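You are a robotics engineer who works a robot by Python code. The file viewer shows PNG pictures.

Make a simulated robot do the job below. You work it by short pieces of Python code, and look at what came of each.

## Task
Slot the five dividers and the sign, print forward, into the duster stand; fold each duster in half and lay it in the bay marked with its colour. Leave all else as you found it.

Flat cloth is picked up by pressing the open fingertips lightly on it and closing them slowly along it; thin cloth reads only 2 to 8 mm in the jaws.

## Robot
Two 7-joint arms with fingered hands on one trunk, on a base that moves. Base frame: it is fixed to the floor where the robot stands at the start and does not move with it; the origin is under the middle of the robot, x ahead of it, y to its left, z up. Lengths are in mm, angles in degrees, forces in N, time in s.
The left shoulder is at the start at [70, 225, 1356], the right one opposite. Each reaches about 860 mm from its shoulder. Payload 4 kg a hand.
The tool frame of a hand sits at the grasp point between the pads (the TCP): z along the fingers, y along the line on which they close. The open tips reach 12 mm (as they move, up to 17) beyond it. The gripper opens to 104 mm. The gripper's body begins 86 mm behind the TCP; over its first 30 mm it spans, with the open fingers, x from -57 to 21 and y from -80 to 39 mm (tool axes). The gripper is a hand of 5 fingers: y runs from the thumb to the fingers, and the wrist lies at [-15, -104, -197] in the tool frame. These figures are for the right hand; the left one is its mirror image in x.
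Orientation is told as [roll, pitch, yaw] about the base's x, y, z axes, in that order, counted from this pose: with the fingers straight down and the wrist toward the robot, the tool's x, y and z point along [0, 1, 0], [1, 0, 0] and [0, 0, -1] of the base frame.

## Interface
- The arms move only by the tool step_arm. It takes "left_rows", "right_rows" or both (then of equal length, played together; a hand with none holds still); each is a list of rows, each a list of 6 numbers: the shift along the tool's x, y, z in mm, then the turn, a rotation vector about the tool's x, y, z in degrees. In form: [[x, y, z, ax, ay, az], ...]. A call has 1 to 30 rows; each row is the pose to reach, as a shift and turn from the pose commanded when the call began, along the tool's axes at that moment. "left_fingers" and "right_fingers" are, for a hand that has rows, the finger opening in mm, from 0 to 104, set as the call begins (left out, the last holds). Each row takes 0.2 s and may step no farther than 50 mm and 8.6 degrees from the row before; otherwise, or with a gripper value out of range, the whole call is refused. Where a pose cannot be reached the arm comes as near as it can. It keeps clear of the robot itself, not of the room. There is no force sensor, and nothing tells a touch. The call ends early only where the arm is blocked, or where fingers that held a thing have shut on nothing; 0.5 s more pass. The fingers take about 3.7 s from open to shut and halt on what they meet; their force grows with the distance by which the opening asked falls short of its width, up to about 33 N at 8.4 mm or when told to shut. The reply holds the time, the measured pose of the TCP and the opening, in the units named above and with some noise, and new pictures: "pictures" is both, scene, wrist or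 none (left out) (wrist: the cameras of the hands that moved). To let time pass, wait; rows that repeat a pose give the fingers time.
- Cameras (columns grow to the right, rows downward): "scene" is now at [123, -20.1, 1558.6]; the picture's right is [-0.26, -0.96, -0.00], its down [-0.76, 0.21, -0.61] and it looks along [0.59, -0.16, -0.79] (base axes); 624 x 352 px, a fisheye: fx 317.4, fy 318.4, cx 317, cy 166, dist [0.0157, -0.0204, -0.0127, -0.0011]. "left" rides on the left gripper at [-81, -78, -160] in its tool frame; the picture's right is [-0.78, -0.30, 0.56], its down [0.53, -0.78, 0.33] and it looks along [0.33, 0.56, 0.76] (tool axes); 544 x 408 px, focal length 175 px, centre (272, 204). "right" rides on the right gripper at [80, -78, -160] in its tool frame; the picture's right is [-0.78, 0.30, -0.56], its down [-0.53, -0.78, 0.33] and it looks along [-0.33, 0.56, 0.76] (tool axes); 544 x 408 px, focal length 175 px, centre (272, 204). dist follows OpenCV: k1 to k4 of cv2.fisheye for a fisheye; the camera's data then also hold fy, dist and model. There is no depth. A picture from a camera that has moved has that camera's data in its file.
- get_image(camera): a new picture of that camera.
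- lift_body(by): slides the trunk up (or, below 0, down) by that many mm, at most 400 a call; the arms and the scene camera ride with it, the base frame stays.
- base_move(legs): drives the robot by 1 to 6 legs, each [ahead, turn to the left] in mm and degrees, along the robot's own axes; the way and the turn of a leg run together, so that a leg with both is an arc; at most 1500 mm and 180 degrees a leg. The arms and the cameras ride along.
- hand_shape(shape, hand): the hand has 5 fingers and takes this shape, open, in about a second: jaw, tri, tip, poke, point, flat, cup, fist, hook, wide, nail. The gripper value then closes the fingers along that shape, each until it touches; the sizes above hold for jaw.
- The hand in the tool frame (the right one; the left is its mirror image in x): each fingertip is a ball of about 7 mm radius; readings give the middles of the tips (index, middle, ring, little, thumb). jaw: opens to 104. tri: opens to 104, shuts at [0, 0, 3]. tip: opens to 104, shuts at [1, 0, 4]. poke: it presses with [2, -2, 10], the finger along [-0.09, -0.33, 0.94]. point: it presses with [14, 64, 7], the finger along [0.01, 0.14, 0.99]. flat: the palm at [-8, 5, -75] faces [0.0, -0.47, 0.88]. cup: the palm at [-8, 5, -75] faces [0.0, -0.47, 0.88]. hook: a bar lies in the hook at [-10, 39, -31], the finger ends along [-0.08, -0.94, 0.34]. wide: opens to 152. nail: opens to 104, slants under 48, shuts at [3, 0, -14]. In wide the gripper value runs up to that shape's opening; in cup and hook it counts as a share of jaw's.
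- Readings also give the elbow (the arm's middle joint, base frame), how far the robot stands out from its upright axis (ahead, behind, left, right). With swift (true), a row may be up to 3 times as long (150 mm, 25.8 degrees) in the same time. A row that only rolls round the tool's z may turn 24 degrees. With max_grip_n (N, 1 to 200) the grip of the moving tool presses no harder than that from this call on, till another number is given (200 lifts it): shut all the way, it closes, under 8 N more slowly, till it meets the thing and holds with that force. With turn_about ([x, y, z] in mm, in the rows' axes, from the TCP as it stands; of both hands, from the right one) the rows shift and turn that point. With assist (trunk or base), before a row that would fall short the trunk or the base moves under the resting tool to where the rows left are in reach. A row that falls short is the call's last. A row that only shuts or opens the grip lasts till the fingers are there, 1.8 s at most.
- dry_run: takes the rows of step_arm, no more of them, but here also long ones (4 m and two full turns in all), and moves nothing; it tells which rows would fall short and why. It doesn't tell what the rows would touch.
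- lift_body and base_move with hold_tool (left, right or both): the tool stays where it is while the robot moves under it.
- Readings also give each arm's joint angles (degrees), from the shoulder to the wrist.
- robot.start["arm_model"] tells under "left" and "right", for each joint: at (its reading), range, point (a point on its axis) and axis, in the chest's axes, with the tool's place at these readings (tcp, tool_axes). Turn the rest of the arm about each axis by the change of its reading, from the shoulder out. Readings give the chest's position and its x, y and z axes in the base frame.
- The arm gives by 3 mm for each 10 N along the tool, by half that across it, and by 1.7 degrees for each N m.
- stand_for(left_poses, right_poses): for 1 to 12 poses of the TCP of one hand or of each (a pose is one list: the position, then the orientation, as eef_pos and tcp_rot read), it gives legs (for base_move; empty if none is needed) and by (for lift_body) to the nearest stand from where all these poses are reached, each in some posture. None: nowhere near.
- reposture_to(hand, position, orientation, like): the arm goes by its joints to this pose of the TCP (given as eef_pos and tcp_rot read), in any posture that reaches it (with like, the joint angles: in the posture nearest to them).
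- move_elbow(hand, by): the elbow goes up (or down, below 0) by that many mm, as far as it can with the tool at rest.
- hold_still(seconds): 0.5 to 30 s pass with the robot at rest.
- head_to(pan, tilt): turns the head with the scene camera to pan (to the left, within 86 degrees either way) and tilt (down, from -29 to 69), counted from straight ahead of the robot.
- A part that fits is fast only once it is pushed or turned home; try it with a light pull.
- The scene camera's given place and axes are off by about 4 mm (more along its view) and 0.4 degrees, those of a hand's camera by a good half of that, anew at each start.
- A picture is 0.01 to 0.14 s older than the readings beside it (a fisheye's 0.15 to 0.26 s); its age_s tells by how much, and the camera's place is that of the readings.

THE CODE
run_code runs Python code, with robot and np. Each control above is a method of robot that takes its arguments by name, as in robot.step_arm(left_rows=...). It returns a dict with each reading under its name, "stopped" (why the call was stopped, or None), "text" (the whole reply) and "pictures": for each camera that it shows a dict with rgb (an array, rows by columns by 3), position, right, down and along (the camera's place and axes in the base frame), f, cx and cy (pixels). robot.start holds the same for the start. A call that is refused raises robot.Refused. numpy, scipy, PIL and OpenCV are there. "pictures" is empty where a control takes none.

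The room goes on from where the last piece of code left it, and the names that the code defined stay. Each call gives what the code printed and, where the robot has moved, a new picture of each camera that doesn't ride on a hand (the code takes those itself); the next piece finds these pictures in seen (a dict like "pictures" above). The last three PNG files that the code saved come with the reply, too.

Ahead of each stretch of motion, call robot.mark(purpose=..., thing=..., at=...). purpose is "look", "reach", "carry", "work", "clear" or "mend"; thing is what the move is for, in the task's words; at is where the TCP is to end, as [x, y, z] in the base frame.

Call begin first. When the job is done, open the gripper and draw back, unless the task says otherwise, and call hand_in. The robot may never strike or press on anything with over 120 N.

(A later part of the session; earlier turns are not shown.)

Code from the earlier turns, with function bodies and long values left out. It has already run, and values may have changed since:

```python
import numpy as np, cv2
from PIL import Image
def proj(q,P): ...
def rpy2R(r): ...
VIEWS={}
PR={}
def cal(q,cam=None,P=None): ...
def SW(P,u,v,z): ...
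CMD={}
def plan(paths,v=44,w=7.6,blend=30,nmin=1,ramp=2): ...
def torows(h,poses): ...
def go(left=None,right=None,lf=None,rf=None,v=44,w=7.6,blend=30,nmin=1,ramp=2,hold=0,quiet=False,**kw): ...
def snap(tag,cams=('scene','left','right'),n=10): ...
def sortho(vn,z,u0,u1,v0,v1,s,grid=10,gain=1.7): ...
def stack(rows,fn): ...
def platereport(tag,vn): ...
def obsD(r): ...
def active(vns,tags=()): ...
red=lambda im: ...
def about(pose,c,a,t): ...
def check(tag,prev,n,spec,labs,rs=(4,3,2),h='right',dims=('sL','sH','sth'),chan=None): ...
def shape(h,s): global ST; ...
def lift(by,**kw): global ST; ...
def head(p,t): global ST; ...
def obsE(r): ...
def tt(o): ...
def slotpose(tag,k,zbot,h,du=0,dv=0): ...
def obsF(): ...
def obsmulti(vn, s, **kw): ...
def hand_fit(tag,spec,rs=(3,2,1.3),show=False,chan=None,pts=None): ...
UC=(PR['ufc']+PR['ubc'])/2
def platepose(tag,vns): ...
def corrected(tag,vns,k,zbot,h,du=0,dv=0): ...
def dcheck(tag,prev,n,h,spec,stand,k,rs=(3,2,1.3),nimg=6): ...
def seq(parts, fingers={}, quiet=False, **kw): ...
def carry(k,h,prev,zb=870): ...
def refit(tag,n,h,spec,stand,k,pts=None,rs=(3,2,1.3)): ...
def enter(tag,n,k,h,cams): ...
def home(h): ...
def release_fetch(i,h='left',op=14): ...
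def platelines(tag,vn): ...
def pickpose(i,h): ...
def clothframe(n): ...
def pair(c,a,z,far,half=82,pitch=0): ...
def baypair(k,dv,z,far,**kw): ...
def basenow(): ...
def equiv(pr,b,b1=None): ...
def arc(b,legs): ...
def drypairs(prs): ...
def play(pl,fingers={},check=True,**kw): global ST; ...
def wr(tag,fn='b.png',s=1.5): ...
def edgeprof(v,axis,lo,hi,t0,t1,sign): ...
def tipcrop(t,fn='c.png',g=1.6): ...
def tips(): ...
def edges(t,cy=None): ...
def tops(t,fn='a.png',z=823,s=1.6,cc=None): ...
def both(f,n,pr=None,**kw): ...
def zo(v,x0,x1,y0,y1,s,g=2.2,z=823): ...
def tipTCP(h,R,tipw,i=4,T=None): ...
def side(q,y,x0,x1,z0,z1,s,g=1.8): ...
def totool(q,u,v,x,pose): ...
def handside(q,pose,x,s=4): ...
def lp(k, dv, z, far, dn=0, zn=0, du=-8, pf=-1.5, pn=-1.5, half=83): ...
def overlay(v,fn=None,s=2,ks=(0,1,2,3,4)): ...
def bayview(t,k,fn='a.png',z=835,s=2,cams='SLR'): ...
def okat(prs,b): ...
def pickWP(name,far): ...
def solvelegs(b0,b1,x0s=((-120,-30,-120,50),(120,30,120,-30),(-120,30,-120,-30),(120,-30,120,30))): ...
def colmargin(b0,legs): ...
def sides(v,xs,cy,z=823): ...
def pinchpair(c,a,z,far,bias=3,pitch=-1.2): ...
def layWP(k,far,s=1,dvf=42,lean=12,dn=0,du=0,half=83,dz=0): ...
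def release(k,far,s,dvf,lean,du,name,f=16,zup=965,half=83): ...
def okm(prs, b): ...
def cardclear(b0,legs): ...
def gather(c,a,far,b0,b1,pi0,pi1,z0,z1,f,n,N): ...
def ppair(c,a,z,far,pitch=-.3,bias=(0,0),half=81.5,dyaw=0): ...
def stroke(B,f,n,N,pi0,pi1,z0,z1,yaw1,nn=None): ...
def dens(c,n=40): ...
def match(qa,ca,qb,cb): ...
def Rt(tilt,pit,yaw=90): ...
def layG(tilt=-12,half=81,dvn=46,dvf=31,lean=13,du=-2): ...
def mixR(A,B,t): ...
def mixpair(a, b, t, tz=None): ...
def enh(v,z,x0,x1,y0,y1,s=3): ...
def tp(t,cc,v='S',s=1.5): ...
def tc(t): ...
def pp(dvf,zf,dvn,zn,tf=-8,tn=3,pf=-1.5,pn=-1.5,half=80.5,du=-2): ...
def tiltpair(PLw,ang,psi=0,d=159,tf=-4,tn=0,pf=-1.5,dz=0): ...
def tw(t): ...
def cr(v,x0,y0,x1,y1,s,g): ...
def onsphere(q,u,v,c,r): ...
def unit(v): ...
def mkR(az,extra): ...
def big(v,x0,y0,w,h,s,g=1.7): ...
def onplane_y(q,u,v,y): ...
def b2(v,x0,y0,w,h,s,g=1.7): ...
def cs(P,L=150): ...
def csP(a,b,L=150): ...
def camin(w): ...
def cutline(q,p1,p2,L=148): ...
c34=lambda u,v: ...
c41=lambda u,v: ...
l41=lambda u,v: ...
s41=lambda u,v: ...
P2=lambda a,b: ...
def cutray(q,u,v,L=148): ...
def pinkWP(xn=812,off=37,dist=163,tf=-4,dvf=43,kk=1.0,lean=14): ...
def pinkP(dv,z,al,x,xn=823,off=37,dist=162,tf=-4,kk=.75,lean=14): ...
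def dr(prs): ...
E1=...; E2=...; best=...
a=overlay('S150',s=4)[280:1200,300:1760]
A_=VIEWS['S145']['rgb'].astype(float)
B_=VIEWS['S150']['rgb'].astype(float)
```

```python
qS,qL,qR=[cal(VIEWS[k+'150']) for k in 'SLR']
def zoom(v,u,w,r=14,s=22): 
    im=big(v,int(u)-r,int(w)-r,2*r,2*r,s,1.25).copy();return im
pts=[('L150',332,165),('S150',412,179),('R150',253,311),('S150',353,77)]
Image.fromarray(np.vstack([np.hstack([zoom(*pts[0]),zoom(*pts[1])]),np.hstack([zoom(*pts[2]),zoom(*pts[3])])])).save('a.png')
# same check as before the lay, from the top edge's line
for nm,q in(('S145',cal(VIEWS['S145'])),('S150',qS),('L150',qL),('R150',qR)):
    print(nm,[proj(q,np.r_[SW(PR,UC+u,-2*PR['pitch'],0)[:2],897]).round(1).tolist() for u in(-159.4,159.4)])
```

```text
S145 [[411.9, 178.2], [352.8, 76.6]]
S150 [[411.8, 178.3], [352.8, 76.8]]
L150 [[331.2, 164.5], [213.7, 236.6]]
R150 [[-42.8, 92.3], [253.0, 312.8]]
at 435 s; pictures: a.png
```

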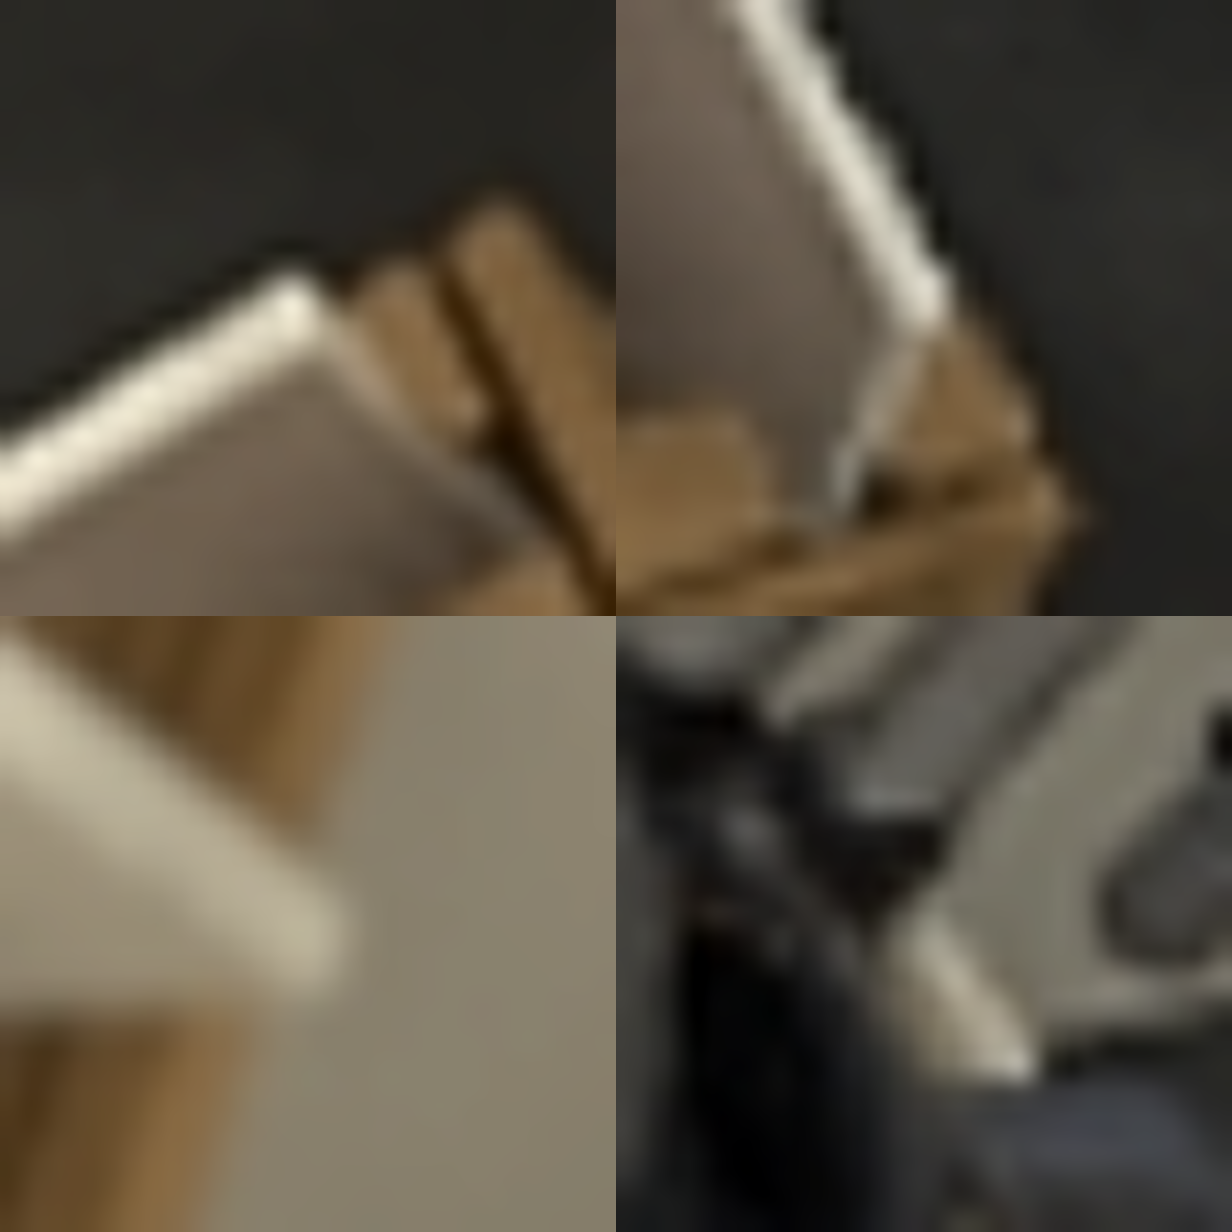

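```python
E1,E2=best
robot.mark(purpose='clear',thing='duster stand',at=E2['right'][0].round(0).tolist())
go(left=[E1['left'],E2['left']],right=[E1['right'],E2['right']],lf=80,rf=80,v=36,w=7,ramp=2,max_grip_n=200)
snap(151)
Image.fromarray(big('S151',0,0,624,352,2.6,1.3)).save('a.png');wr(151,'b.png')
```

```text
left [669.9, 19.2, 999.7] [0.2, 0.0, -60.2] open 81.1 q [63.4, 13.2, -82.2, 135.3, 38.3, -92.2, 60.6] elb [794.0, 364.0, 1103.0] err [-0.1 -0.8 -0.3]
right [690.3, -260.3, 1009.7] [0.3, -0.2, 29.8] open 81.7 q [57.6, 104.1, -71.0, 129.6, 100.0, -39.7, -19.4] elb [314.0, -396.0, 1285.0] err [ 0.3 -0.3 -0.3]
t 438.2 chest [388.3, 149.1, 1245.8] stopped None
at 438 s; pictures: scene, a.png, b.png
```

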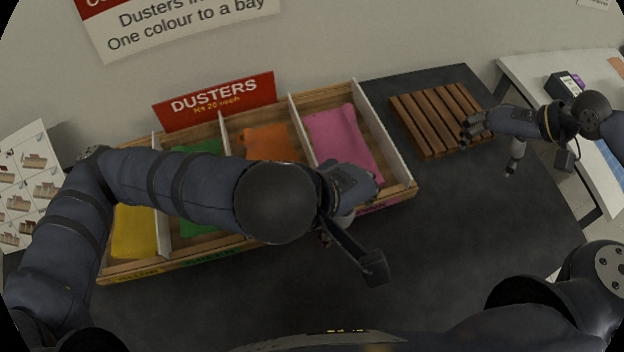

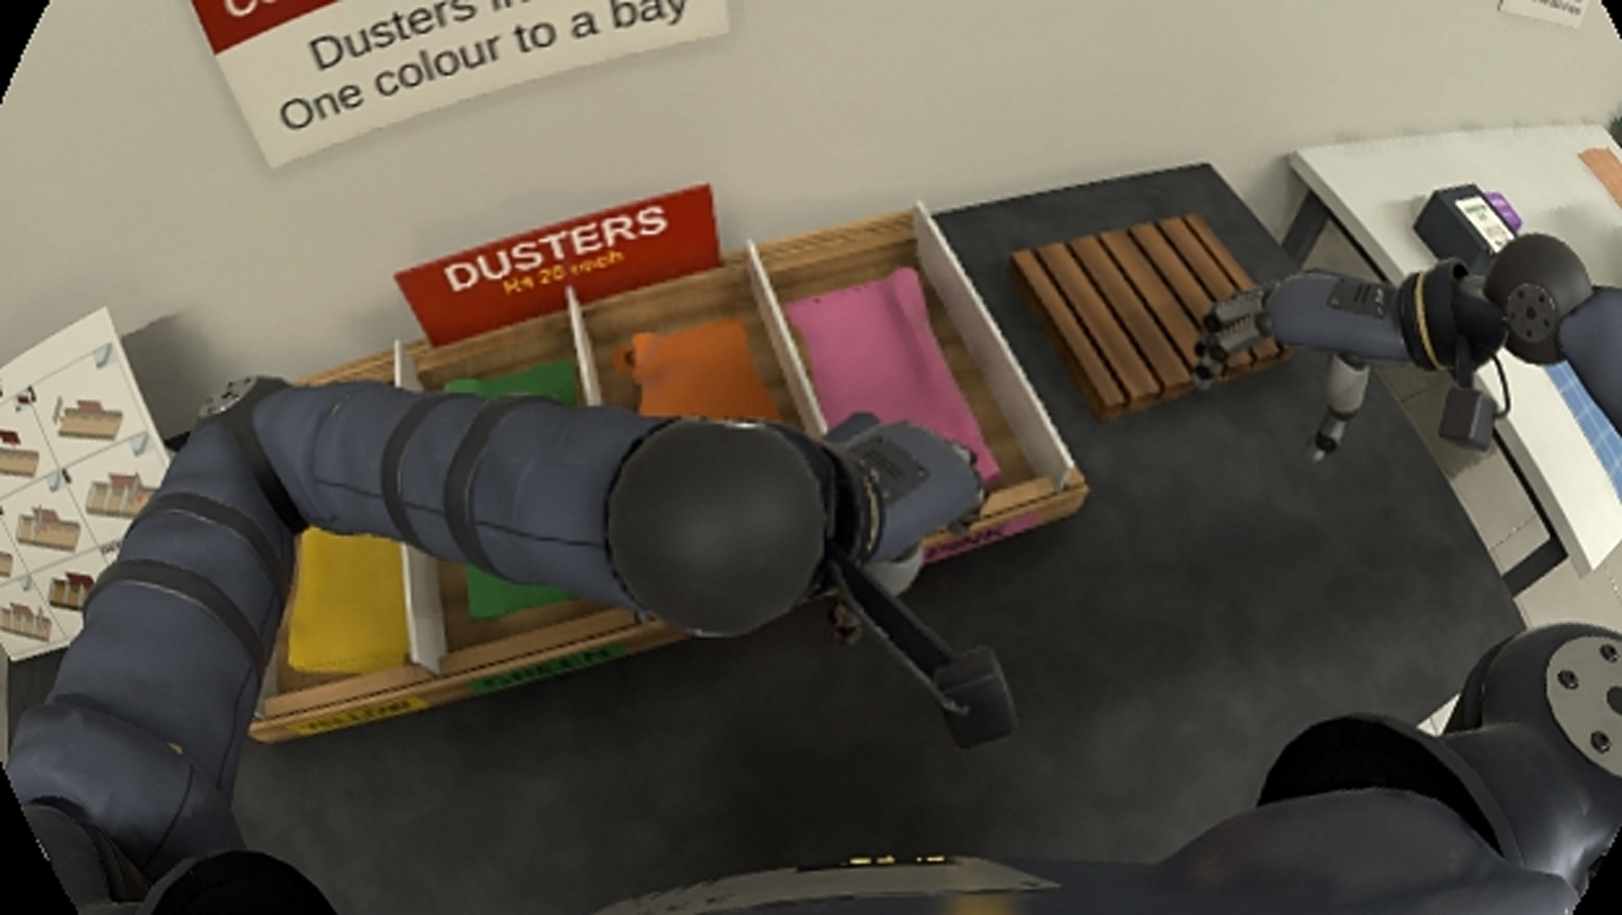

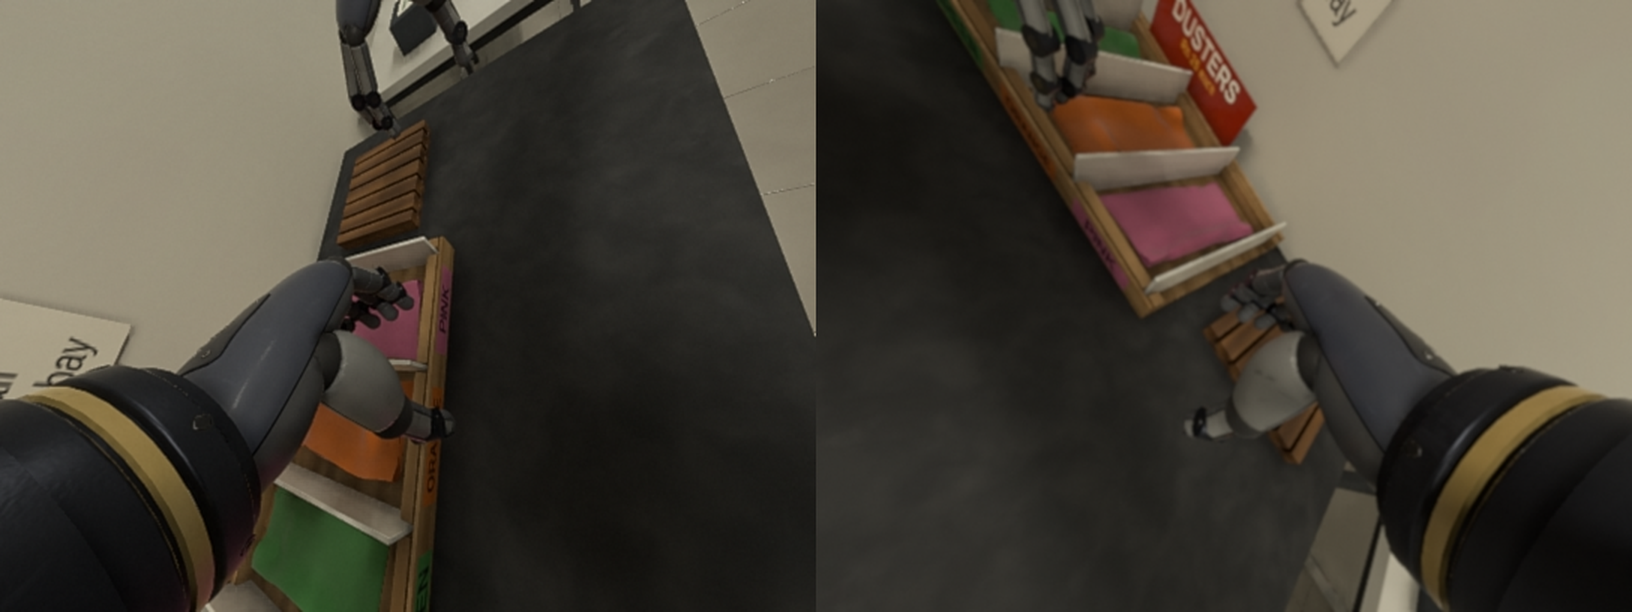

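Request:
hand_in()

```text
Handed in.
```

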